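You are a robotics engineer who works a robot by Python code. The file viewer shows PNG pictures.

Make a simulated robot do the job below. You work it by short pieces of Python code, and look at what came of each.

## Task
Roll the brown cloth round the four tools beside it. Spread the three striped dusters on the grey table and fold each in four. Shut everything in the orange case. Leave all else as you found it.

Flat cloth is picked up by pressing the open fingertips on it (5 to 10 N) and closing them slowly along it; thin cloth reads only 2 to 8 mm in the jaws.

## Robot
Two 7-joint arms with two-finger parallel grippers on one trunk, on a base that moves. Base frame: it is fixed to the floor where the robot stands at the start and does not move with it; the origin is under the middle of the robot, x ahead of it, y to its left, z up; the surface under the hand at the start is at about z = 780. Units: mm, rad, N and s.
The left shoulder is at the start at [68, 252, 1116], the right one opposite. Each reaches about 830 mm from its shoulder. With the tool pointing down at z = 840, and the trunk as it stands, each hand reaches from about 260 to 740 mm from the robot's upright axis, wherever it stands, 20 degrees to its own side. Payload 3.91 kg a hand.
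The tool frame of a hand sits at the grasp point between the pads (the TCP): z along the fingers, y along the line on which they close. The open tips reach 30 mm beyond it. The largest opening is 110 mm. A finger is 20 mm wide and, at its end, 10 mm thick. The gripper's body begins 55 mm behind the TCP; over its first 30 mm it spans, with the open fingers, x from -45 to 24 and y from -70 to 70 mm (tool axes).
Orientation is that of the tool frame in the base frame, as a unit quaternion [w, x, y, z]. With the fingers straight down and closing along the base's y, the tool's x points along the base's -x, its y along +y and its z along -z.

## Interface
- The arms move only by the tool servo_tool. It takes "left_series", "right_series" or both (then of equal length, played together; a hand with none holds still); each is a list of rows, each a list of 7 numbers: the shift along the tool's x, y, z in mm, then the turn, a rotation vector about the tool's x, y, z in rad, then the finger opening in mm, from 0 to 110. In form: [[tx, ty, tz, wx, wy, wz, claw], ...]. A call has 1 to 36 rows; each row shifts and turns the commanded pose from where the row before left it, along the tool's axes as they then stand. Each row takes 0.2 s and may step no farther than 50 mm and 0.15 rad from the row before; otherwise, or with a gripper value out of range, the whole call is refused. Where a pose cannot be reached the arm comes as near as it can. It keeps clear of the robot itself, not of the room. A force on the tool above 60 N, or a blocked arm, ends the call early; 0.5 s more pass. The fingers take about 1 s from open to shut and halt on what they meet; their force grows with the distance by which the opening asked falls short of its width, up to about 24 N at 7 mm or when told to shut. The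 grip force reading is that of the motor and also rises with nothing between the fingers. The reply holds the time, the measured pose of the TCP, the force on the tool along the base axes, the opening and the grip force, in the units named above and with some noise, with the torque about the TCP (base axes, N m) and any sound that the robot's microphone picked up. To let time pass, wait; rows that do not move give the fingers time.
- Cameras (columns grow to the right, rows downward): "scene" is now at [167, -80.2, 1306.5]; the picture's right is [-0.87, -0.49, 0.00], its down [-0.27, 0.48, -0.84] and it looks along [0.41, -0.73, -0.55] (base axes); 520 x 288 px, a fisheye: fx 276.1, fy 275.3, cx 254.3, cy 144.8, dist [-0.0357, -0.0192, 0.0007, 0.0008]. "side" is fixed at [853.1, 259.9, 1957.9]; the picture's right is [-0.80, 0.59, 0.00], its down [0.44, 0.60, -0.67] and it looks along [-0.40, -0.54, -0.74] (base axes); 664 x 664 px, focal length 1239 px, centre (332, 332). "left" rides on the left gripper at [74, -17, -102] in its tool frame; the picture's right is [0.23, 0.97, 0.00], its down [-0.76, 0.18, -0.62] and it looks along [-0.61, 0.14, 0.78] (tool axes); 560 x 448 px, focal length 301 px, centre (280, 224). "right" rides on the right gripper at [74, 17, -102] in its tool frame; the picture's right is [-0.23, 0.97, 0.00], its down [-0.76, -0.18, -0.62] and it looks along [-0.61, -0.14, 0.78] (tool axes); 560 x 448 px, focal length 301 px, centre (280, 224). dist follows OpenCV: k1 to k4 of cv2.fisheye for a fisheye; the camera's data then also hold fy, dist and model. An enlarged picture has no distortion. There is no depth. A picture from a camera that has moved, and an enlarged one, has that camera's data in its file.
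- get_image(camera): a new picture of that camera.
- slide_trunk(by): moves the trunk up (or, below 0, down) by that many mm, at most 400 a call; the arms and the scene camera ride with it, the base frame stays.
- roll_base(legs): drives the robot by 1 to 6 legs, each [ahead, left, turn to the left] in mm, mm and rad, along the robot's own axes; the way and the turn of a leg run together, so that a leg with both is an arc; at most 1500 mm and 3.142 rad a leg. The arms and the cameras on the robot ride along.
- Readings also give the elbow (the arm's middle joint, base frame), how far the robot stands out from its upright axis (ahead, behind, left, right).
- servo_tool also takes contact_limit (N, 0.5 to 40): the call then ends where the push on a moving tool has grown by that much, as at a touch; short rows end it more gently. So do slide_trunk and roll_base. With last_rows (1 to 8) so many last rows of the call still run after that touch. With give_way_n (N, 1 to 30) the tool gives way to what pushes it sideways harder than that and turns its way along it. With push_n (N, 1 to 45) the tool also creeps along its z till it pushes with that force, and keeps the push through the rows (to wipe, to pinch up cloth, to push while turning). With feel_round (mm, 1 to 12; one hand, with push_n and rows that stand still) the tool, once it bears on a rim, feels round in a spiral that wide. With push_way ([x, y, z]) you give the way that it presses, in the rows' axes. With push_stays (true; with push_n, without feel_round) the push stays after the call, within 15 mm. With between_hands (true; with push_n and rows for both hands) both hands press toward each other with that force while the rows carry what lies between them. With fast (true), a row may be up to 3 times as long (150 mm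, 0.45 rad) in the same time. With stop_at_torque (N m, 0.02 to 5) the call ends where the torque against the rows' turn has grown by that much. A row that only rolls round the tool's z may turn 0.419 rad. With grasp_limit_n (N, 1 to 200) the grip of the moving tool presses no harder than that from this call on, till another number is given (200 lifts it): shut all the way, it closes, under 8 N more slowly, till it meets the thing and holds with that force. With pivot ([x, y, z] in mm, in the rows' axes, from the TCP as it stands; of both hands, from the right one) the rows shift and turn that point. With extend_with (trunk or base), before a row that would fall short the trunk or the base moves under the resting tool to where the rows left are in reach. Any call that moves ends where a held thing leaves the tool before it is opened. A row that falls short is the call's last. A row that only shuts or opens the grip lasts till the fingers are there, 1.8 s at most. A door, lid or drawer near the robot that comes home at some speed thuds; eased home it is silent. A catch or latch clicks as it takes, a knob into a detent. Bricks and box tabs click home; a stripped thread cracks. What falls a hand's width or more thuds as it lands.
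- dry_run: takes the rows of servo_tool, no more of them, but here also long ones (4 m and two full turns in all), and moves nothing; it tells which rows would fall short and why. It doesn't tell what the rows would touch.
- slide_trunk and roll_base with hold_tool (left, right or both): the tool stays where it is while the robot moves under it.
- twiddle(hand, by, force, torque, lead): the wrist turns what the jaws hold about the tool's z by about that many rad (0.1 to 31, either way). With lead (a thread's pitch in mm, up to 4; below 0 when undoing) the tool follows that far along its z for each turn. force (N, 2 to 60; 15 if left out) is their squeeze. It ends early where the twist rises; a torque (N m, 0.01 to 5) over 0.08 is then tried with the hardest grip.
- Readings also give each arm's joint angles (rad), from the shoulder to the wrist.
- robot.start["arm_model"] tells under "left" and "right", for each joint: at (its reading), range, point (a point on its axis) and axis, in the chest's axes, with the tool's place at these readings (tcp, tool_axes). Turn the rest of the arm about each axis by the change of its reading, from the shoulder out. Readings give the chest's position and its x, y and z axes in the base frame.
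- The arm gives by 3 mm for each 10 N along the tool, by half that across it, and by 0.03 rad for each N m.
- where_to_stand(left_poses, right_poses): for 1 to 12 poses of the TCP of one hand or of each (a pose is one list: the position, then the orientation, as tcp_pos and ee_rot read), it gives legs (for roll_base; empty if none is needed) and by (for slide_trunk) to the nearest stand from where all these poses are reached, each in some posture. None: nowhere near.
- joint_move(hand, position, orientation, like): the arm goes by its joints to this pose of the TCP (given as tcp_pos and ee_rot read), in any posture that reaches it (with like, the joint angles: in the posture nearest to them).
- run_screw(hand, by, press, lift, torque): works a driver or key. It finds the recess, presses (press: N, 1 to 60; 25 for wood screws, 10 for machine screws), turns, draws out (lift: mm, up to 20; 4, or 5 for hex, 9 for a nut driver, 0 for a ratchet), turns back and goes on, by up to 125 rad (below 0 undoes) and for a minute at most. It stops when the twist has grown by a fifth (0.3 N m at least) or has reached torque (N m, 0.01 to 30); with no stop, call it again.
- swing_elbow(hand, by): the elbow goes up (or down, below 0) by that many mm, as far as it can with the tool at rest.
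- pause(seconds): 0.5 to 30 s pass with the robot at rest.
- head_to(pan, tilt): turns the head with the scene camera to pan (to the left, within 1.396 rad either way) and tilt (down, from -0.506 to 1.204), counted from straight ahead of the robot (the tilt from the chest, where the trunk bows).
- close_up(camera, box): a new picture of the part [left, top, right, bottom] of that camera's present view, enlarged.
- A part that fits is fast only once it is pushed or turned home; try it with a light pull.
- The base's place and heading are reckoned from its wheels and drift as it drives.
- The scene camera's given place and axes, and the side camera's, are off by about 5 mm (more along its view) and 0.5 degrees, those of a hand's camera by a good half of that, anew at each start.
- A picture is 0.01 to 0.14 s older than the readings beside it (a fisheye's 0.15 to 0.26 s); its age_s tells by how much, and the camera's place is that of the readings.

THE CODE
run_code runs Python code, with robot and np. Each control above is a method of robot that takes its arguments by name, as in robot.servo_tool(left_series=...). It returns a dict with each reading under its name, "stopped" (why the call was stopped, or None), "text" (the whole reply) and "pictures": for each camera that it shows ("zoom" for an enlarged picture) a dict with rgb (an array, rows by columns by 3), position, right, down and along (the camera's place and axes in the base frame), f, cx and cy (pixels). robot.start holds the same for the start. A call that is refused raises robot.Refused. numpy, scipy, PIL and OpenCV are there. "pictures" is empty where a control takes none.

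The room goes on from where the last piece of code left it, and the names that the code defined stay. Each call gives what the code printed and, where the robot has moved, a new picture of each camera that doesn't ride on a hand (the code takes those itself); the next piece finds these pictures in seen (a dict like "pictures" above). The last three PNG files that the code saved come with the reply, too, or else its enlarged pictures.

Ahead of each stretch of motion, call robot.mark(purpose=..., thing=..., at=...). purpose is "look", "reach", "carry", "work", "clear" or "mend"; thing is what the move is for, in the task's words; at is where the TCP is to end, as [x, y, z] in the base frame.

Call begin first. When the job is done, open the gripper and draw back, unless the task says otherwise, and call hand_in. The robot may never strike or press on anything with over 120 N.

Request:
begin()

```text
The code runs in /workdir/runs/start0.
clock: 0.0
left_tcp_pos: [429.7, -57.3, 1193.6]
left_ee_rot: [-0.002, -0.003, 1.0, 0.002]
left_ft_force: [0.0, 0.0, 0.0]
left_torque: [0.0, 0.0, 0.0]
left_opening: 109.9
left_grip_force: 0.1
left_joint angles: [2.672, 0.016, -1.525, 1.297, -0.993, 1.775, -1.778]
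left_elbow: [342.0, 228.0, 1307.1]
right_tcp_pos: [356.1, -438.7, 1229.8]
right_ee_rot: [0.001, 0.003, 1.0, -0.002]
right_ft_force: [0.0, 0.0, 0.0]
right_torque: [0.0, 0.0, 0.0]
right_opening: 109.9
right_grip_force: 0.0
right_joint angles: [0.642, 2.269, 0.237, 1.745, 2.335, -1.773, 0.297]
right_elbow: [64.9, -502.9, 1337.0]
trunk travel left (down, up): [-381.0, 134.0]
robot x, y, heading: [5.1, -1.0, 0.004]
stands out: [470.0, 300.0, 310.0, 580.0]
chest position: [50.4, 0.1, 1125.9]
chest axes: [[0.8787, 0.0, -0.4774], [0.0, 1.0, 0.0], [0.4774, 0.0, 0.8787]]
head pan, tilt: [-1.059, 0.581]
at 0 s; pictures: scene, side
```

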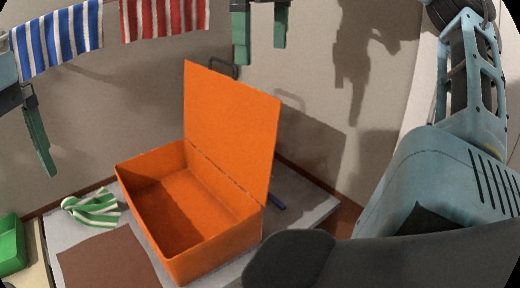

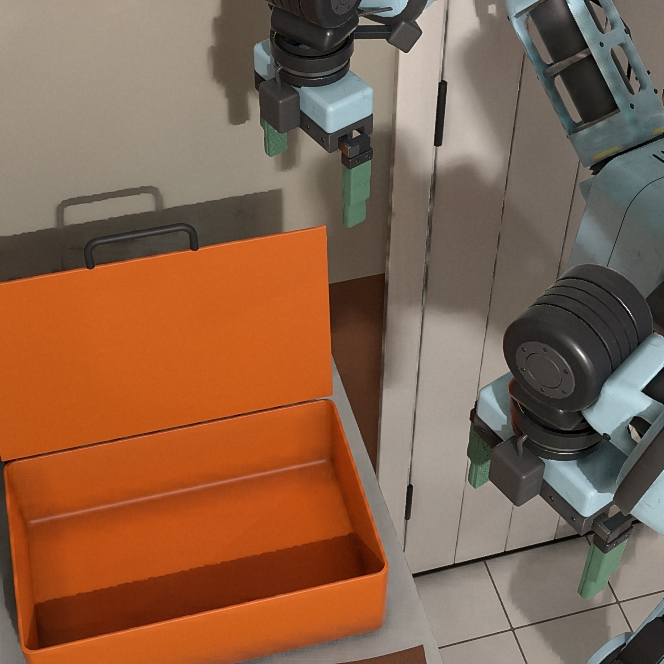

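```python
import numpy as np, cv2, json
from PIL import Image
print(robot.start.keys())
print(robot.start['arm_model'])
for k,v in robot.start['pictures'].items():
    print(k,{a:b for a,b in v.items() if a!='rgb'})
def save(p,name,s=1):
    im=Image.fromarray(p['rgb'].astype(np.uint8))
    if s!=1: im=im.resize((int(im.width*s),int(im.height*s)),Image.LANCZOS)
    im.save(name)
L=robot.get_image(camera='left'); R=robot.get_image(camera='right')
print(L.keys())
save(L['pictures']['left'],'l.png',1.5);save(R['pictures']['right'],'r.png',1.5)
save(robot.start['pictures']['scene'],'s.png',2.5)
```

```text
dict_keys(['stopped', 'text', 'clock', 'left_tcp_pos', 'left_ee_rot', 'left_ft_force', 'left_torque', 'left_opening', 'left_grip_force', 'left_joint angles', 'left_elbow', 'right_tcp_pos', 'right_ee_rot', 'right_ft_force', 'right_torque', 'right_opening', 'right_grip_force', 'right_joint angles', 'right_elbow', 'trunk travel left (down, up)', 'robot x, y, heading', 'stands out', 'chest position', 'chest axes', 'head pan, tilt', 'pictures', 'arm_model'])
{'left': {'at': [2.6714, 0.01641, -1.52472, 1.2973, -0.99344, 1.775, -1.77936], 'range': [[-1.15192, 2.96706], [-0.40143, 2.56563], [-2.56563, 2.56563], [0.03491, 2.51327], [-2.86234, 2.86234], [-2.00713, 2.00713], [-3.00197, 3.00197]], 'point': [[20.0, 182.0, 0.0], [20.0, 252.0, 0.0], [65.2, 253.6, 89.0], [169.7, 227.5, 297.7], [191.9, 142.0, 350.2], [210.7, -58.0, 407.6], [236.8, -57.8, 359.2]], 'axis': [[0.0, -1.0, 0.0], [-0.8915, 0.0, 0.453], [-0.4529, -0.0165, -0.8914], [0.8909, -0.046, -0.4518], [-0.09, 0.9572, -0.2749], [0.8593, 0.2142, 0.4646], [-0.4749, -0.0037, 0.88]], 'slides': [False, False, False, False, False, False, False], 'tcp': [301.0, -57.3, 240.4], 'tool_axes': [[-0.88, -0.0073, -0.4749], [-0.0082, 1.0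, -0.0002], [0.4749, 0.0037, -0.88]]}, 'right': {'at': [0.64141, 2.26823, 0.23649, 1.74515, 2.33595, -1.7736, 0.29723], 'range': [[-1.15192, 2.96706], [-0.40143, 2.56563], [-2.56563, 2.56563], [0.03491, 2.51327], [-2.86234, 2.86234], [-2.00713, 2.00713], [-3.00197, 3.00197]], 'point': [[20.0, -182.0, 0.0], [20.0, -252.0, 0.0], [-18.4, -328.5, 51.4], [-87.8, -502.6, 193.0], [-24.1, -496.8, 273.5], [128.0, -438.0, 404.1], [154.3, -438.2, 355.8]], 'axis': [[0.0, -1.0, 0.0], [-0.8012, 0.0, -0.5984], [-0.3843, -0.7665, 0.5146], [-0.6336, 0.6244, 0.4568], [0.728, 0.2812, 0.6253], [0.2499, -0.9581, 0.1399], [0.4788, -0.0033, -0.8779]], 'slides': [False, False, False, False, False, False, False], 'tcp': [219.0, -438.7, 237.3], 'tool_axes': [[-0.8779, 0.0067, -0.4788], [0.0075, 1.0, 0.0003], [0.4788, -0.0033, -0.8779]]}}
scene {'position': array([ 167. ,  -80.2, 1306.5]), 'right': array([-0.8721, -0.4894,  0.    ]), 'down': array([-0.2684,  0.4782, -0.8362]), 'along': array([ 0.4092, -0.7293, -0.5484]), 'f': 276.1, 'cx': 254.3, 'cy': 144.8, 'fy': 275.3, 'dist': array([-0.0357, -0.0192,  0.0007,  0.0008]), 'model': 'fisheye', 'age_s': 0.213}
right {'position': array([ 281.8, -421.8, 1331.5]), 'right': array([ 0.2334,  0.9724, -0.003 ]), 'down': array([ 0.7601, -0.1805,  0.6242]), 'along': array([ 0.6064, -0.148 , -0.7813]), 'f': 300.9, 'cx': 280.0, 'cy': 224.0, 'age_s': 0.029}
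left {'position': array([ 356.2,  -74.9, 1296.3]), 'right': array([-0.2346,  0.9721,  0.0048]), 'down': array([0.7627, 0.1811, 0.6208]), 'along': array([ 0.6027,  0.1493, -0.7839]), 'f': 300.9, 'cx': 280.0, 'cy': 224.0, 'age_s': 0.038}
side {'position': array([ 853.1,  259.9, 1957.9]), 'right': array([-0.8038,  0.5948,  0.    ]), 'down': array([ 0.4421,  0.5974, -0.6691]), 'along': array([-0.398 , -0.5379, -0.7431]), 'f': 1239.0, 'cx': 332.0, 'cy': 332.0, 'age_s': 0.116}
dict_keys(['stopped', 'text', 'taken', 'pictures'])
at 0 s; pictures: l.png, r.png, s.png
```

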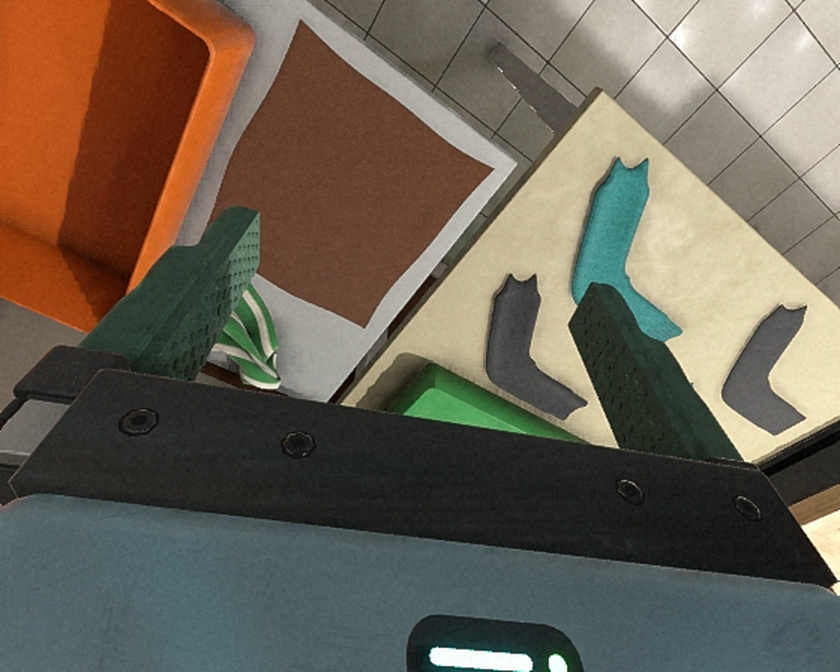

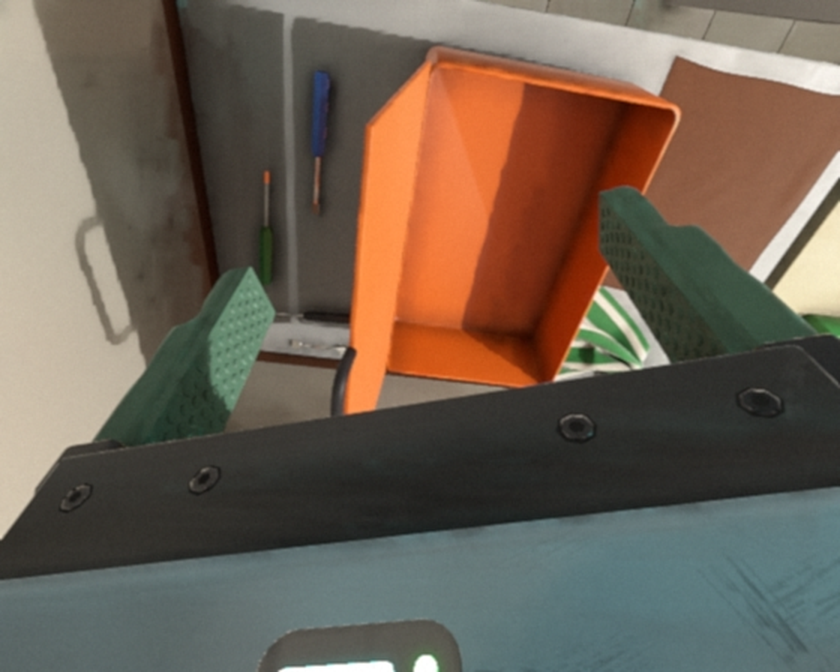

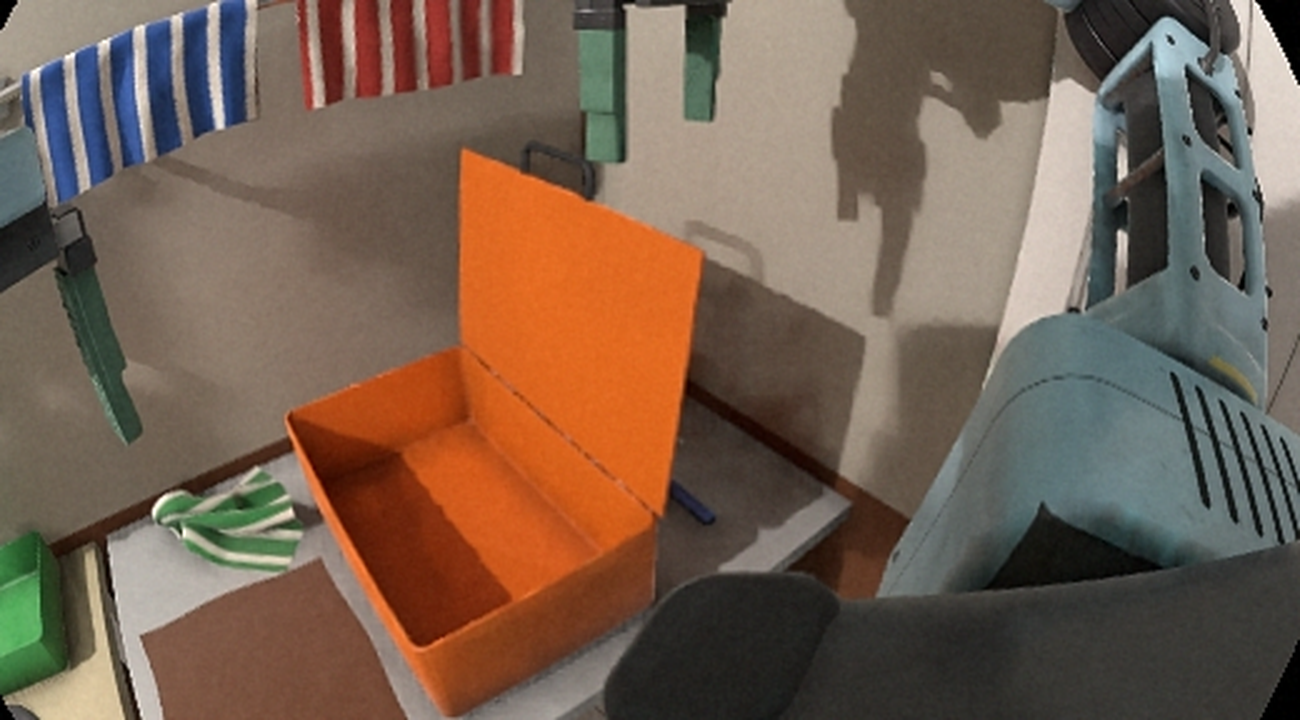

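```python
robot.mark(purpose='look',thing='grey table and dusters',at=[429.7,-57.3,1193.6])
r=robot.head_to(pan=-0.3,tilt=0.55)
print(r['text'])
P={}
P['s1']=robot.get_image(camera='scene')['pictures']['scene']
P['L0']=L['pictures']['left'];P['R0']=R['pictures']['right'];P['s0']=robot.start['pictures']['scene'];P['side0']=robot.start['pictures']['side']
save(P['s1'],'s.png',2.5)
```

```text
clock: 1.5
left_tcp_pos: [429.7, -57.3, 1193.6]
left_ee_rot: [-0.002, -0.003, 1.0, 0.002]
left_ft_force: [-0.1, 0.0, 0.0]
left_torque: [0.0, -0.01, 0.0]
left_opening: 109.9
left_grip_force: 0.0
left_joint angles: [2.672, 0.016, -1.525, 1.297, -0.993, 1.775, -1.778]
left_elbow: [342.0, 228.0, 1307.1]
right_tcp_pos: [356.1, -438.7, 1229.8]
right_ee_rot: [0.001, 0.003, 1.0, -0.002]
right_ft_force: [0.1, 0.0, -0.1]
right_torque: [0.0, 0.02, -0.01]
right_opening: 109.9
right_grip_force: 0.1
right_joint angles: [0.642, 2.269, 0.237, 1.745, 2.335, -1.773, 0.297]
right_elbow: [64.9, -502.9, 1337.0]
trunk travel left (down, up): [-381.0, 134.0]
robot x, y, heading: [5.1, -1.0, 0.004]
stands out: [470.0, 300.0, 310.0, 580.0]
chest position: [50.4, 0.1, 1125.9]
chest axes: [[0.8787, 0.0, -0.4774], [0.0, 1.0, 0.0], [0.4774, 0.0, 0.8787]]
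head pan, tilt: [-0.3, 0.55]
at 2 s; pictures: scene, side, s.png
```

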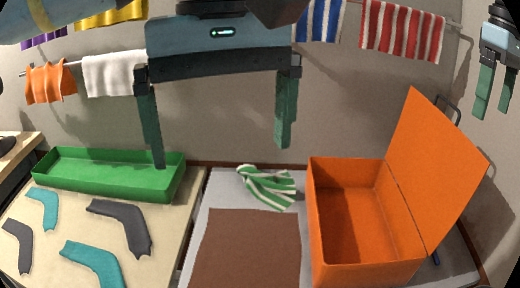

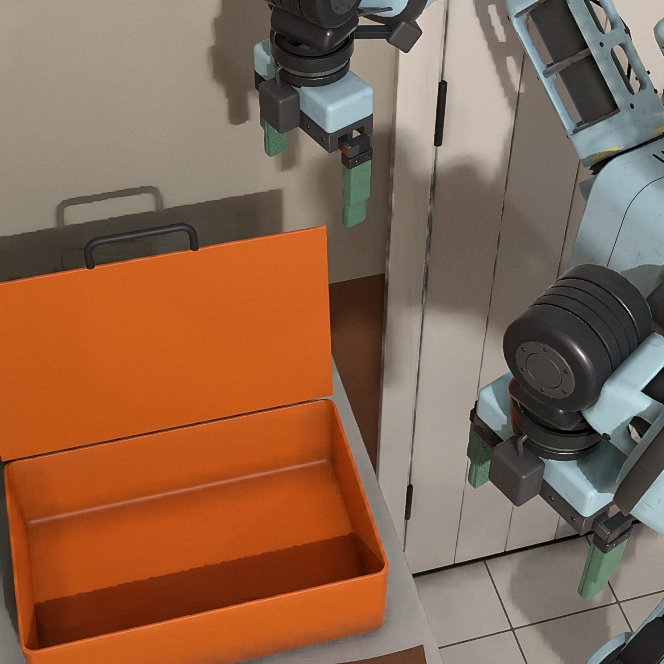

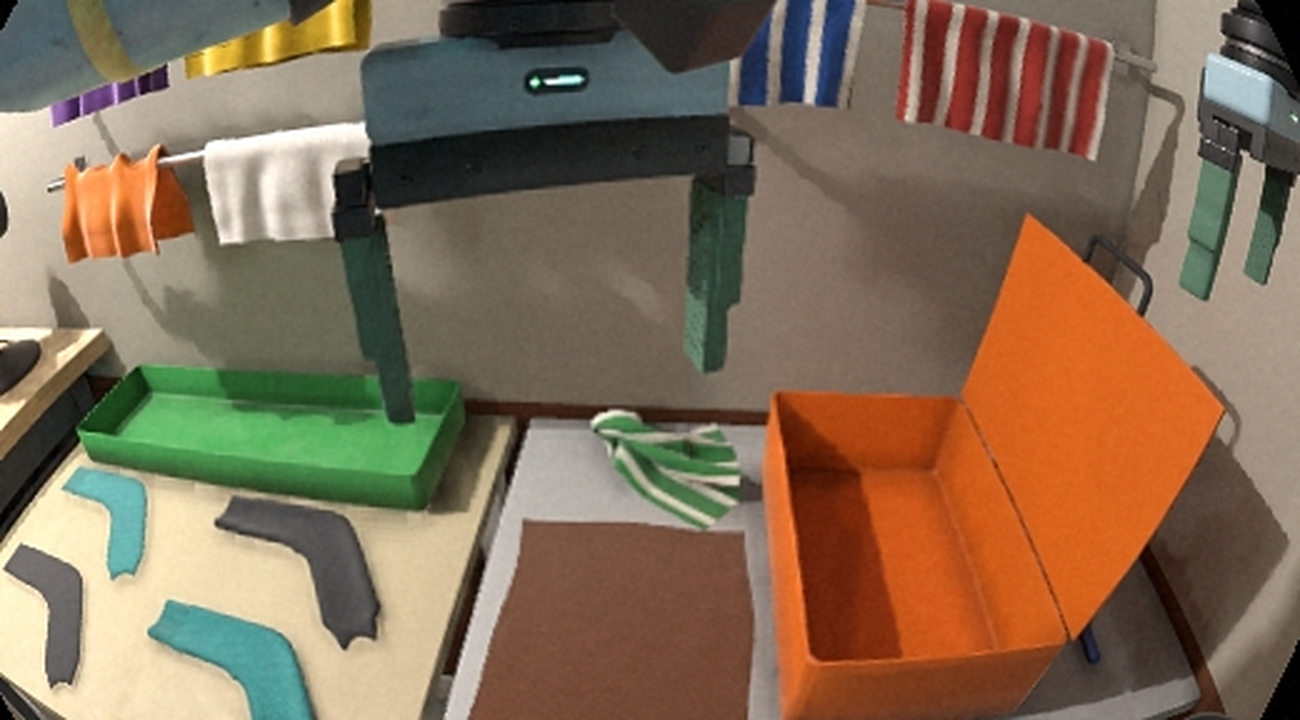

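```python
from scipy.spatial.transform import Rotation as Rot
from PIL import ImageDraw
def ray(p,u,v):
    if p.get('model')=='fisheye':
        x=(u-p['cx'])/p['f']; y=(v-p['cy'])/p['fy']; td=np.hypot(x,y); k=p['dist']; t=td
        for i in range(30):
            t=td/(1+k[0]*t**2+k[1]*t**4+k[2]*t**6+k[3]*t**8)
        s=np.sin(t)/td if td>1e-9 else 1
        d=np.array([x*s,y*s,np.cos(t)])
    else:
        d=np.array([(u-p['cx'])/p['f'],(v-p['cy'])/p['f'],1.])
    w=d[0]*np.array(p['right'])+d[1]*np.array(p['down'])+d[2]*np.array(p['along'])
    return w/np.linalg.norm(w)
def onz(p,u,v,z=780):
    d=ray(p,u,v); o=np.array(p['position']); return o+d*(z-o[2])/d[2]
def proj(p,X):
    X=np.asarray(X,float)-np.array(p['position'])
    x=X@np.array(p['right']);y=X@np.array(p['down']);z=X@np.array(p['along'])
    if p.get('model')=='fisheye':
        r=np.hypot(x,y)+1e-9; t=np.arctan2(r,z);k=p['dist']
        td=t*(1+k[0]*t**2+k[1]*t**4+k[2]*t**6+k[3]*t**8)
        bad=t>1.4
        return np.where(bad,-999,p['cx']+p['f']*td*x/r), np.where(bad,-999,p['cy']+p['fy']*td*y/r)
    bad=z<1
    return np.where(bad,-999,p['cx']+p['f']*x/np.maximum(z,1)), np.where(bad,-999,p['cy']+p['f']*y/np.maximum(z,1))
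def tri(obs):
    A=np.zeros((3,3));b=np.zeros(3)
    for p,u,v in obs:
        d=ray(p,u,v);M=np.eye(3)-np.outer(d,d);A+=M;b+=M@np.array(p['position'])
    X=np.linalg.solve(A,b)
    res=[np.linalg.norm(np.cross(X-np.array(p['position']),ray(p,u,v))) for p,u,v in obs]
    return X.round(1),np.round(res,1)
def ortho0(p,z=780,xr=(100,1000),yr=(-1000,300),s=1.0,name='o.png'):
    H=int((xr[1]-xr[0])*s);W=int((yr[1]-yr[0])*s)
    xs=xr[1]-np.arange(H)/s; ys=yr[1]-np.arange(W)/s
    X=np.stack([np.repeat(xs[:,None],W,1),np.repeat(ys[None],H,0),np.full((H,W),z)],-1)
    u,v=proj(p,X)
    im=cv2.remap(p['rgb'].astype(np.uint8),u.astype(np.float32),v.astype(np.float32),cv2.INTER_CUBIC)
    im=Image.fromarray(im);d=ImageDraw.Draw(im)
    for x in range(int(np.ceil(xr[0]/100))*100,xr[1],100):
        d.line([(0,(xr[1]-x)*s),(W,(xr[1]-x)*s)],fill=(255,255,0),width=1);d.text((2,(xr[1]-x)*s),str(x),fill=(255,255,255))
    for y in range(int(np.ceil(yr[0]/100))*100,yr[1],100):
        d.line([((yr[1]-y)*s,0),((yr[1]-y)*s,H)],fill=(255,255,0),width=1);d.text(((yr[1]-y)*s+2,2),str(y),fill=(255,255,255))
    im.save(name)
ortho0(P['s1'],name='o1.png');ortho0(P['L0'],name='o2.png');ortho0(P['R0'],name='o3.png')
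```

```text
at 2 s; pictures: o1.png, o2.png, o3.png
```

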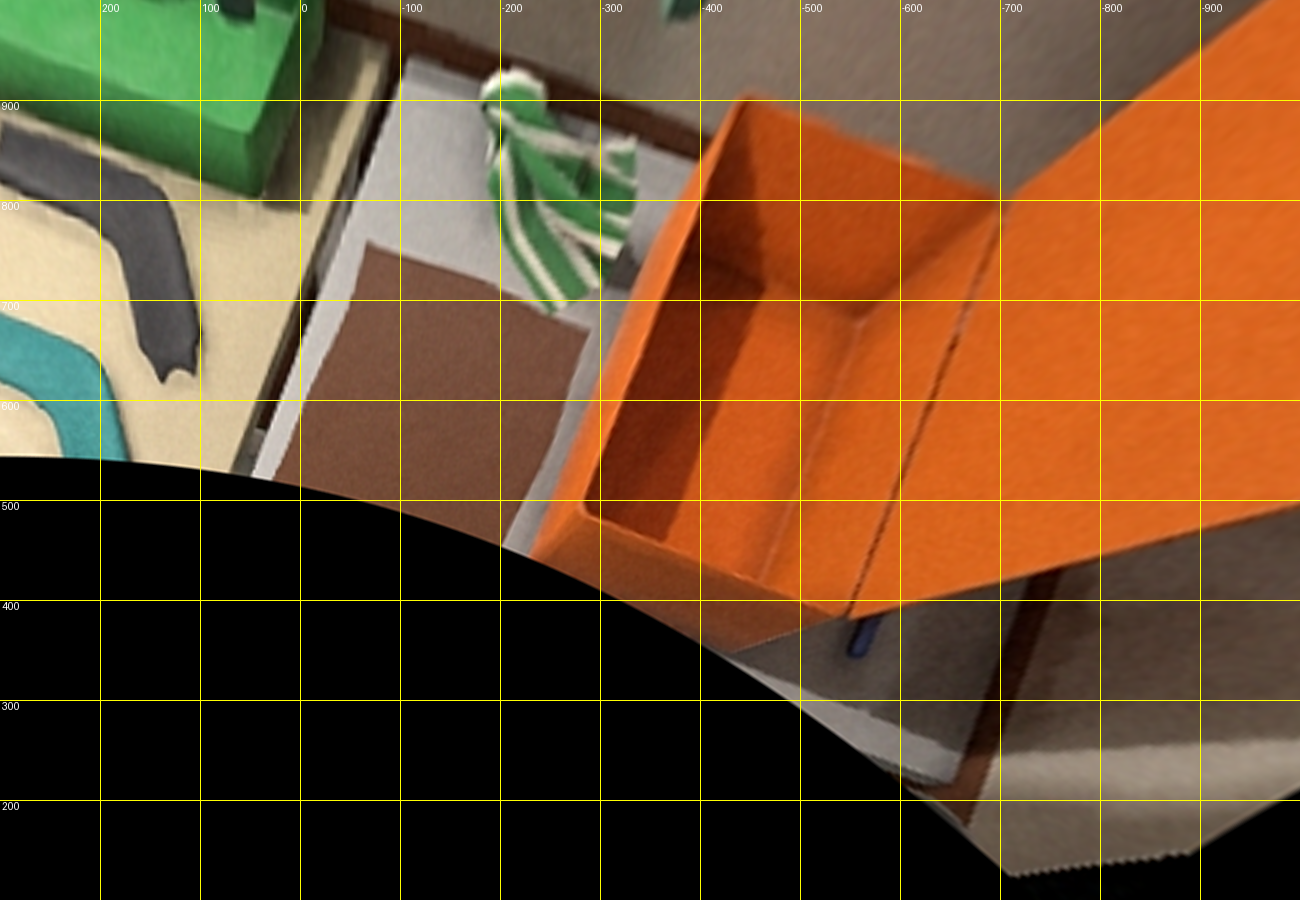

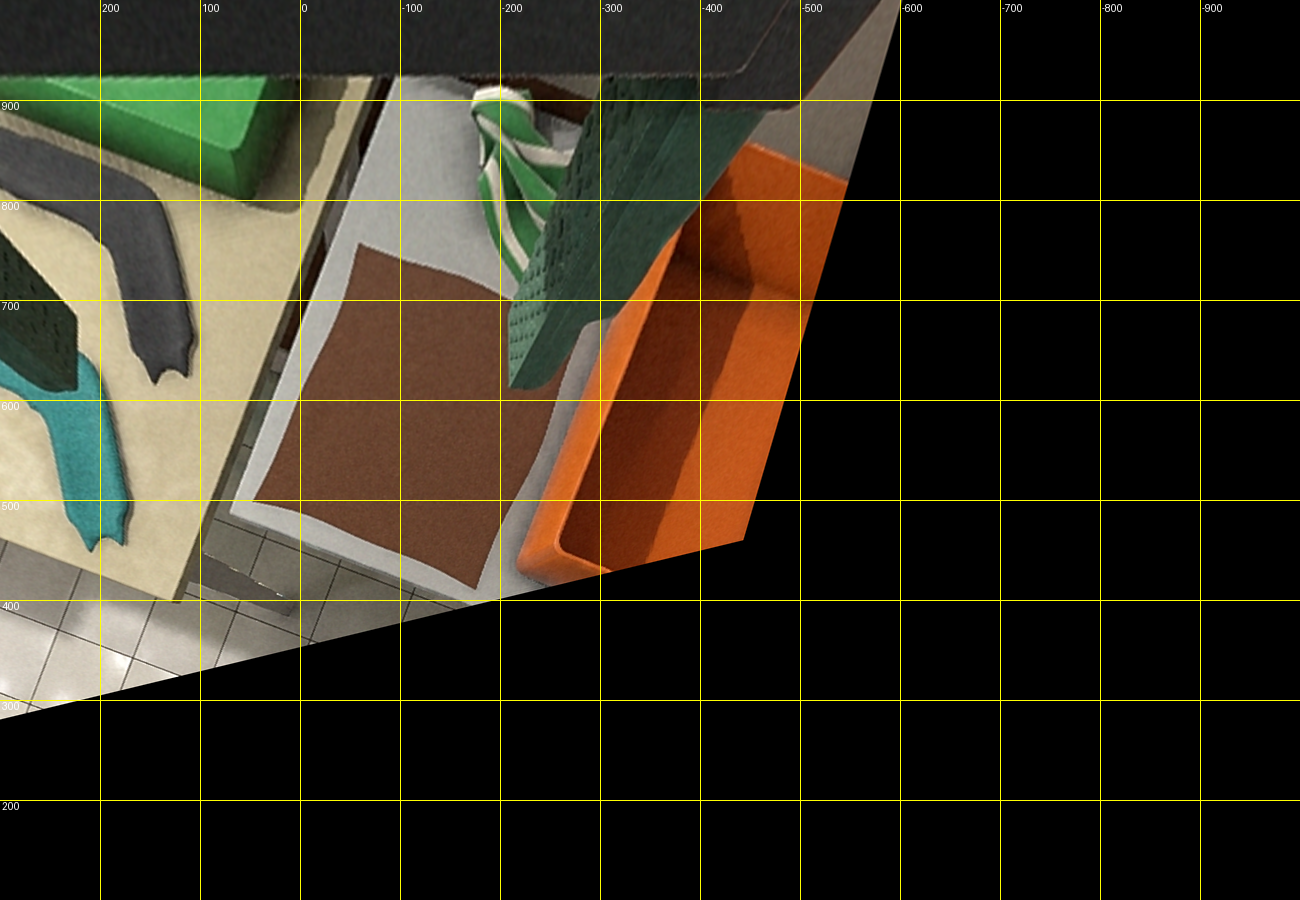

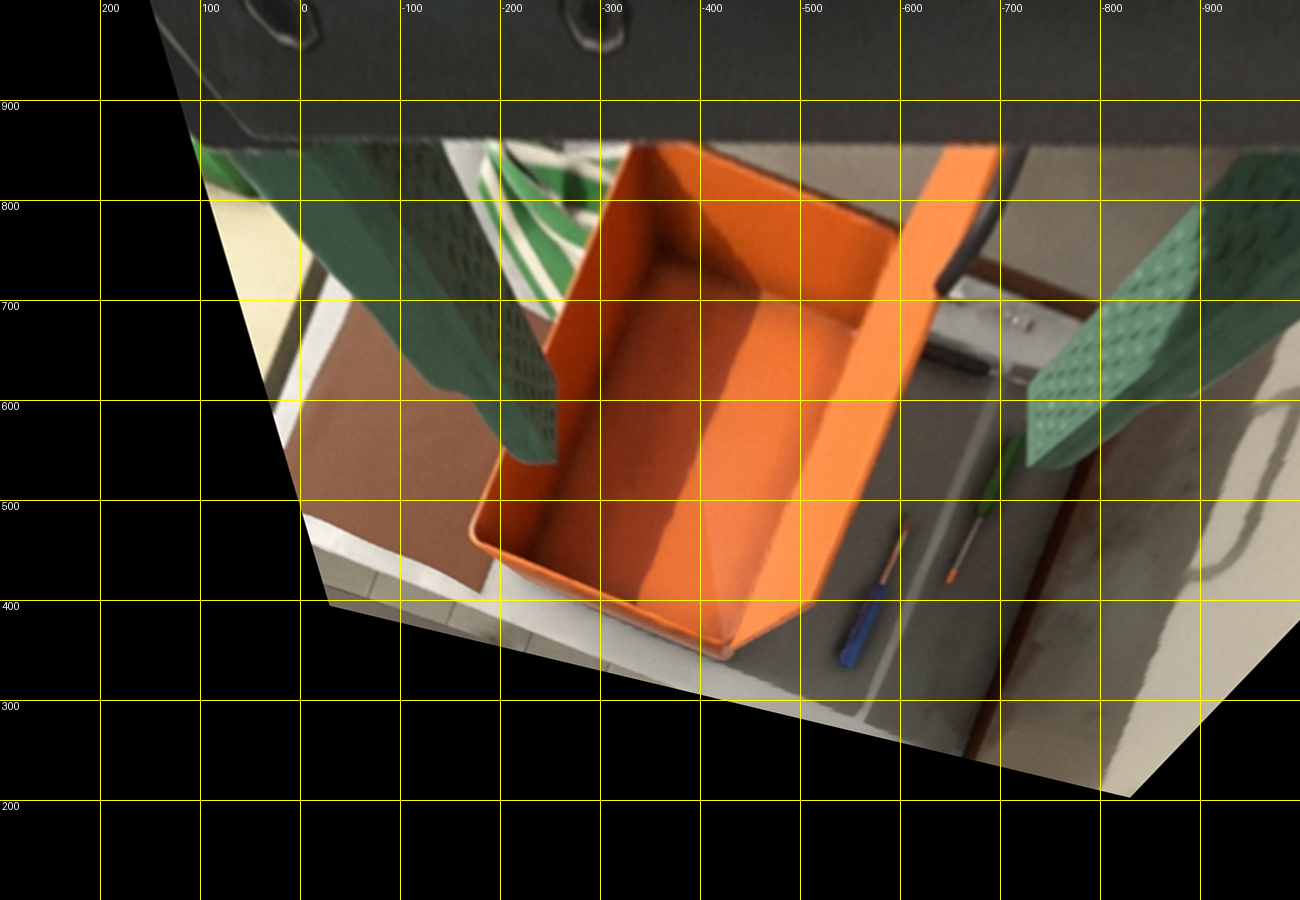

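```python
z=robot.close_up(camera='right',box=[120,20,280,260]);P['Rz0']=z['pictures']['zoom'];save(P['Rz0'],'a.png');print(P['Rz0']['rgb'].shape)
z=robot.close_up(camera='scene',box=[280,0,480,110]);P['sz1']=z['pictures']['zoom'];save(P['sz1'],'b.png');print(P['sz1']['rgb'].shape)
z=robot.close_up(camera='scene',box=[210,145,320,230]);P['sz2']=z['pictures']['zoom'];save(P['sz2'],'c.png');print(P['sz2']['rgb'].shape)
```

```text
(448, 560, 3)
(520, 520, 3)
(520, 520, 3)
at 2 s; pictures: a.png, b.png, c.png
```

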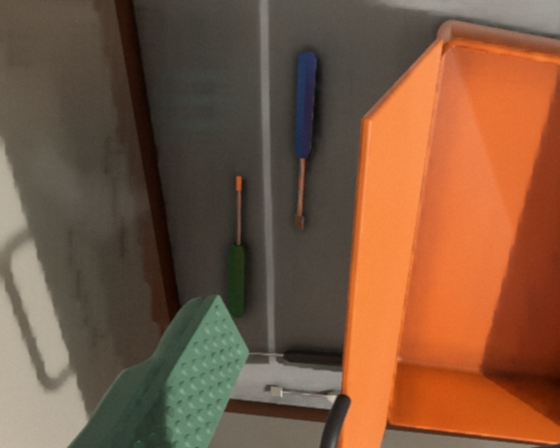

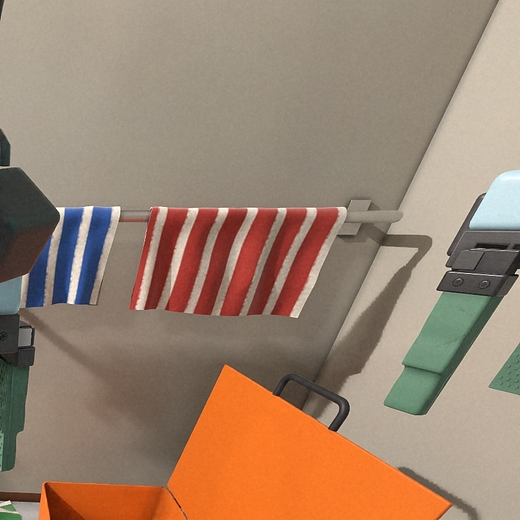

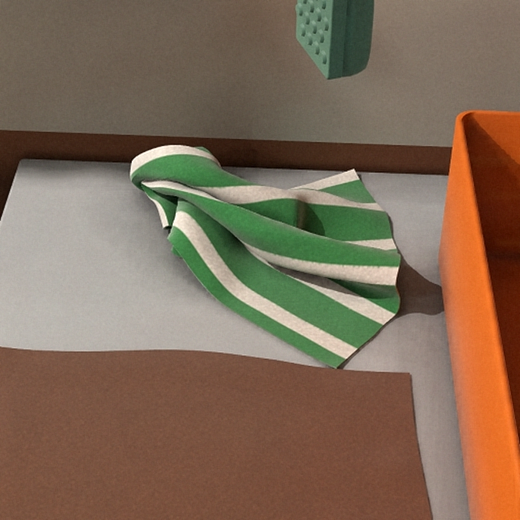

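```python
import time
TH=-0.363
RT=np.array([[np.cos(TH),-np.sin(TH),0],[np.sin(TH),np.cos(TH),0],[0,0,1]])
def toT(X): return np.asarray(X,float)@RT
def toB(X): return np.asarray(X,float)@RT.T
np.set_printoptions(suppress=True,precision=1,linewidth=150)
def T3(name,obs):
    X,res=tri(obs);print(name,toT(X),res);return toT(X)
s0,s1,sd,R0,L0=P['s0'],P['s1'],P['side0'],P['R0'],P['L0']
T3('lid top near',[(sd,326,226),(s1,1224/2.5,410/2.5),(s0,704/2.5,254/2.5),(R0,368/1.5,125/1.5)])
T3('lid top far',[(s1,1029/2.5,214/2.5),(s0,463/2.5,149/2.5),(P['sz1'],225,365)])
T3('lid hinge near',[(sd,332,395),(s1,1072/2.5,640/2.5),(s0,665/2.5,515/2.5)])
T3('hinge far',[(sd,2,460),(s1,962/2.5,400/2.5),(s0,461/2.5,346/2.5)])
T3('case near left top',[(sd,386,570),(s1,812/2.5,660/2.5),(s0,420/2.5,650/2.5),(R0,678/1.5,110/1.5)])
T3('case far left top',[(sd,25,650),(s1,775/2.5,394/2.5),(s0,289/2.5,415/2.5)])
T3('handle near',[(sd,195,228),(s1,1150/2.5,280/2.5),(s0,596/2.5,168/2.5)])
T3('handle far',[(sd,88,245),(s1,1094/2.5,238/2.5),(s0,528/2.5,145/2.5)])
T3('red LL',[(s1,897/2.5,120/2.5),(s0,307/2.5,108/2.5)])
T3('red LR',[(s1,1096/2.5,159/2.5),(s0,522/2.5,74/2.5)])
T3('table FR',[(s1,1200/2.5,698/2.5),(s0,852/2.5,506/2.5)])
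for n,p,u,v in [('tblFL',L0,517/1.5,162/1.5),('tblBL',s1,530/2.5,420/2.5),('tblFR',s0,852/2.5,506/2.5),('cloth FL',L0,494/1.5,168/1.5),('cloth FR',L0,301/1.5,20/1.5),('cloth BL',L0,364/1.5,328/1.5),('cloth BR',P['sz2'],411,374),
   ('blue h end',P['Rz0'],307,53),('blue h/shaft',P['Rz0'],303,158),('blue tip',P['Rz0'],300,228),('green tip',P['Rz0'],239,177),('green h',P['Rz0'],237,245),('green end',P['Rz0'],236,317),('blk',P['Rz0'],284,357),('blk2',P['Rz0'],343,359),('sp',P['Rz0'],267,390),('sp2',P['Rz0'],336,396)]:
    print(n,toT(onz(p,u,v,785)))
for n in ['left_tcp_pos','right_tcp_pos','left_elbow','right_elbow']: print(n,toT(r[n]))
# rail on planes a=const
def ona(p,u,v,a):
    d=toT(ray(p,u,v));o=toT(p['position']);return o+d*(a-o[0])/d[0]
for a in (840,860,880,900):
    print(a,[ona(P['sz1'],u,v,a) for u,v in [(152,208),(347,208),(131,309),(299,318),(402,216),(120,207)]])
```

```text
lid top near [ 469.3 -310.3 1124.3] [2.2 3.8 1.2 3.4]
lid top far [ 857.3 -332.6 1113.1] [1.2 0.2 1.3]
lid hinge near [ 472.5 -284.4  897.7] [0.9 2.3 2.7]
hinge far [ 830.9 -291.9  890.3] [5.1 2.  3.3]
case near left top [478.8 -59.  895.3] [2.  2.3 2.5 2.5]
case far left top [832.1 -67.2 890.3] [2.2 3.1 1.2]
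handle near [ 598.3 -315.8 1151.9] [0.6 5.3 5. ]
handle far [ 699.4 -320.3 1148.8] [2.1 3.4 1.6]
red LL [ 867.5 -167.2 1195.6] [1.6 1.6]
red LR [ 857.5 -412.9 1187.8] [1.6 1.6]
table FR [ 432.6 -538.4  770.4] [2.1 2.1]
tblFL [429.1 237.2 785. ]
tblBL [907.8 230.4 785. ]
tblFR [ 423.7 -522.5  785. ]
cloth FL [448.5 220.4 785. ]
cloth FR [445.5 -15.7 785. ]
cloth BL [725.3 212.9 785. ]
cloth BR [720.7 -34.7 785. ]
blue h end [ 506.3 -388.8  785. ]
blue h/shaft [ 594.4 -393.3  785. ]
blue tip [ 665.1 -397.2  785. ]
green tip [ 620.3 -454.9  785. ]
green h [ 692.5 -462.8  785. ]
green end [ 782.6 -471.5  785. ]
blk [ 832.9 -418.9  785. ]
blk2 [ 826.7 -348.2  785. ]
sp [ 887.9 -441.9  785. ]
sp2 [ 886.6 -355.2  785. ]
left_tcp_pos [ 422.    99.  1193.6]
right_tcp_pos [ 488.7 -283.7 1229.8]
left_elbow [ 238.8  334.6 1307.1]
right_elbow [ 239.2 -447.1 1337. ]
840 [array([ 840. , -159.5, 1324. ]), array([ 840. , -403.2, 1323.7]), array([ 840. , -159.8, 1198.8]), array([ 840. , -401.6, 1189.1]), array([ 840. , -474.5, 1315. ]), array([ 840. , -118.1, 1325.2])]
860 [array([ 860. , -166.1, 1324.5]), array([ 860. , -417.5, 1324.1]), array([ 860. , -166.4, 1195.3]), array([ 860. , -415.9, 1185.3]), array([ 860. , -491. , 1315.1]), array([ 860. , -123.4, 1325.7])]
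880 [array([ 880. , -172.7, 1325. ]), array([ 880. , -431.8, 1324.6]), array([ 880. , -173. , 1191.8]), array([ 880. , -430.1, 1181.5]), array([ 880. , -507.6, 1315.3]), array([ 880. , -128.7, 1326.2])]
900 [array([ 900. , -179.3, 1325.4]), array([ 900. , -446.1, 1325. ]), array([ 900. , -179.6, 1188.3]), array([ 900. , -444.3, 1177.7]), array([ 900. , -524.1, 1315.5]), array([ 900. , -134. , 1326.7])]
at 2 s; pictures: none, as the robot has not moved
```

```python
robot.mark(purpose='look',thing='floor in front of the grey table',at=[429.7,-57.3,1193.6])
r=robot.head_to(pan=-0.4,tilt=1.15)
P['s2']=robot.get_image(camera='scene')['pictures']['scene'];save(P['s2'],'s.png',2.5)
print({a:b for a,b in P['s2'].items() if a!='rgb'})
d=robot.dry_run(right_series=[[0,100,0,0,0,0,60]])
print(d)
def quat(Rm):
    q=Rot.from_matrix(Rm).as_quat();return [q[3],q[0],q[1],q[2]]
def qmat(q): return Rot.from_quat([q[1],q[2],q[3],q[0]]).as_matrix()
RD=np.diag([-1.,1,-1])
def Rz(t): return Rot.from_rotvec([0,0,t]).as_matrix()
def Ry(t): return Rot.from_rotvec([0,t,0]).as_matrix()
def Rx(t): return Rot.from_rotvec([t,0,0]).as_matrix()
def poseB(p,Rm): return list(map(float,toB(p)))+list(map(float,quat(RT@Rm)))
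for p,Rm in [([550,-390,810],RD),([740,-465,810],RD),([887,-390,810],Rz(np.pi/2)@RD),([887,-390,810],Ry(-0.4)@Rz(np.pi/2)@RD)]:
    w=robot.where_to_stand(right_poses=[poseB(p,Rm)]);print(p,w['text'])
```

```text
{'position': array([ 198.5,  -27.8, 1284.4]), 'right': array([-0.3, -0.9,  0. ]), 'down': array([-0.7,  0.3, -0.7]), 'along': array([ 0.6, -0.2, -0.7]), 'f': 276.1, 'cx': 254.3, 'cy': 144.8, 'fy': 275.3, 'dist': array([-0., -0.,  0.,  0.]), 'model': 'fisheye', 'age_s': 0.193}
{'stopped': None, 'text': 'every row is in reach', 'every row is in reach': '', 'pictures': {}}
[550, -390, 810] legs: []
by: 0.0
[740, -465, 810] legs: [[75.0, -150.0, 0.0]]
by: 0.0
[887, -390, 810] legs: [[225.0, -150.0, 0.0]]
by: 0.0
[887, -390, 810] legs: [[150.0, -150.0, 0.0]]
by: 0.0
at 3 s; pictures: scene, side, s.png
```

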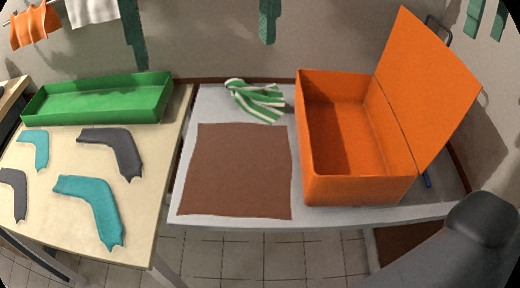

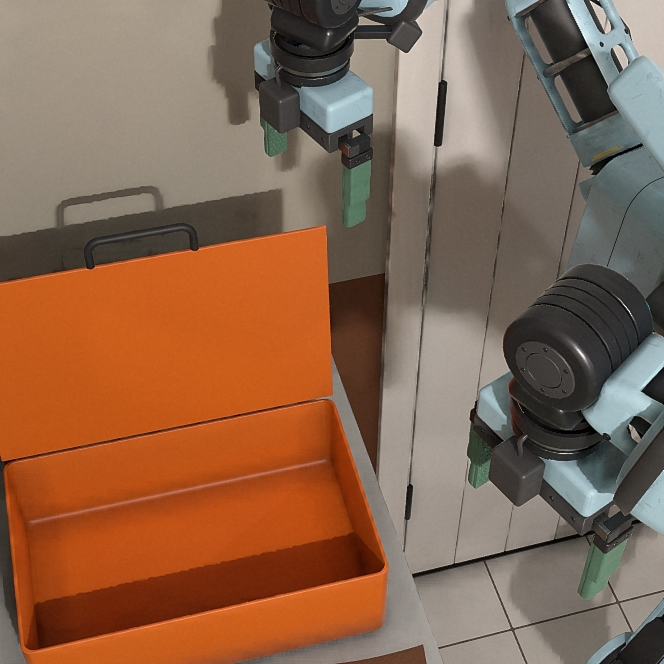

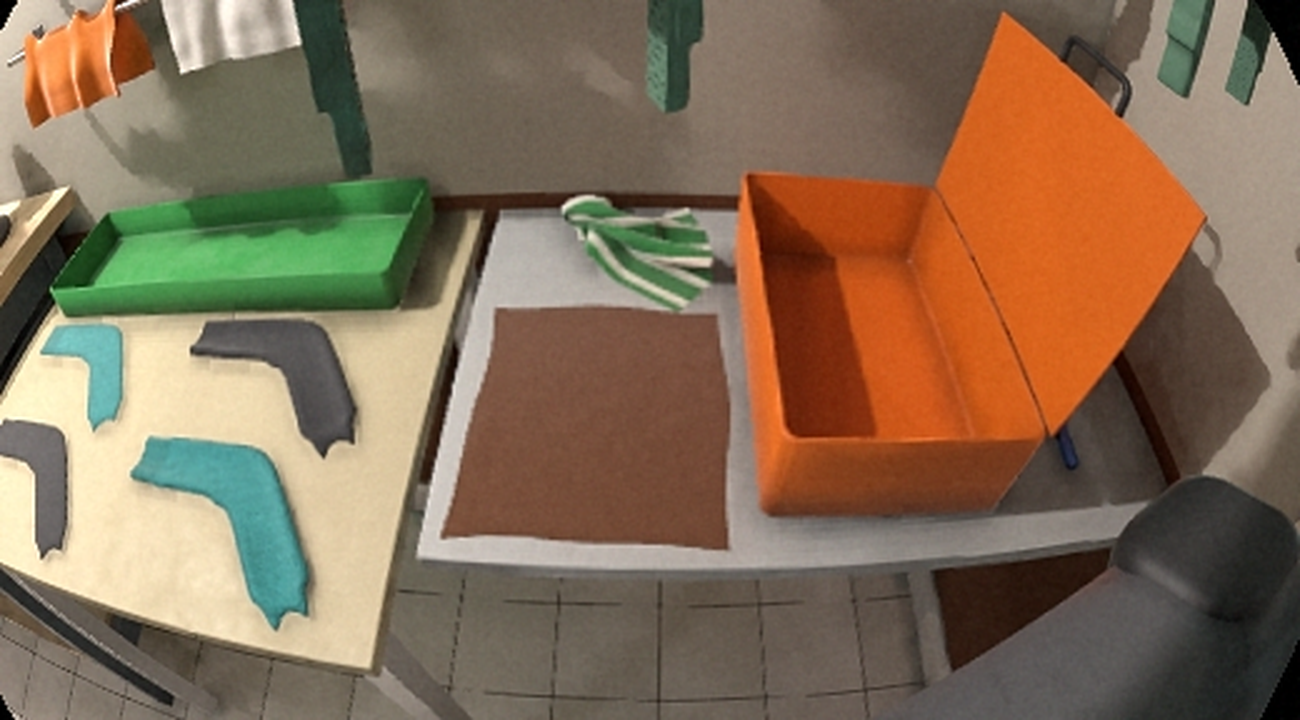

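```python
print(r['head pan, tilt'])
def zoom(cam,box,key=None,name=None,s=1):
    z=robot.close_up(camera=cam,box=[float(b) for b in box])['pictures']['zoom']
    if key:P[key]=z
    if name:save(z,name,s)
    return z
z=zoom('scene',[60,240,440,288],'fl','a.png',1.6);print(z['f'],z['along'])
z=zoom('side',[300,250,664,664],'sdz','b.png',1.3)
def orthoT(ps,z=780,ar=(400,950),br=(-100,300),s=2.0,name='o.png',grid=50,marks=None):
    if isinstance(ps,dict): ps=[ps]
    H=int((ar[1]-ar[0])*s);W=int((br[1]-br[0])*s)
    xs=ar[1]-np.arange(H)/s; ys=br[1]-np.arange(W)/s
    X=toB(np.stack([np.repeat(xs[:,None],W,1),np.repeat(ys[None],H,0),np.full((H,W),z)],-1))
    out=np.zeros((H,W,3),np.uint8)
    for p in ps:
        u,v=proj(p,X);h,w=p['rgb'].shape[:2]
        im=cv2.remap(p['rgb'].astype(np.uint8),u.astype(np.float32),v.astype(np.float32),cv2.INTER_CUBIC)
        m=(u>=1)&(u<w-2)&(v>=1)&(v<h-2);out[m]=im[m]
    raw=out.copy()
    im=Image.fromarray(out);d=ImageDraw.Draw(im,'RGBA')
    for x in range(int(np.ceil(ar[0]/grid))*grid,int(ar[1]),grid):
        d.line([(0,(ar[1]-x)*s),(W,(ar[1]-x)*s)],fill=(255,255,0,90),width=1);d.text((2,(ar[1]-x)*s),str(x),fill=(255,255,0))
    for y in range(int(np.ceil(br[0]/grid))*grid,int(br[1]),grid):
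        d.line([((br[1]-y)*s,0),((br[1]-y)*s,H)],fill=(255,255,0,90),width=1);d.text(((br[1]-y)*s+2,2),str(y),fill=(255,255,0))
    for m in (marks or []):
        u,v=(br[1]-m[1])*s,(ar[1]-m[0])*s;d.ellipse([u-4,v-4,u+4,v+4],outline=(255,0,255))
    if name: im.save(name)
    return raw
orthoT([P['fl'],P['s2']],z=0,ar=(-100,1300),br=(-800,700),s=0.7,name='c.png',grid=100);
print('door floor line',toT(onz(sd,414,573,0)),toT(onz(sd,585,540,0)))
```

```text
[-0.347, 0.834]
258.9 [ 0.6 -0.2 -0.7]
door floor line [ 244.1 -546.2    0. ] [ -81.8 -527.1    0. ]
at 3 s; pictures: a.png, b.png, c.png
```

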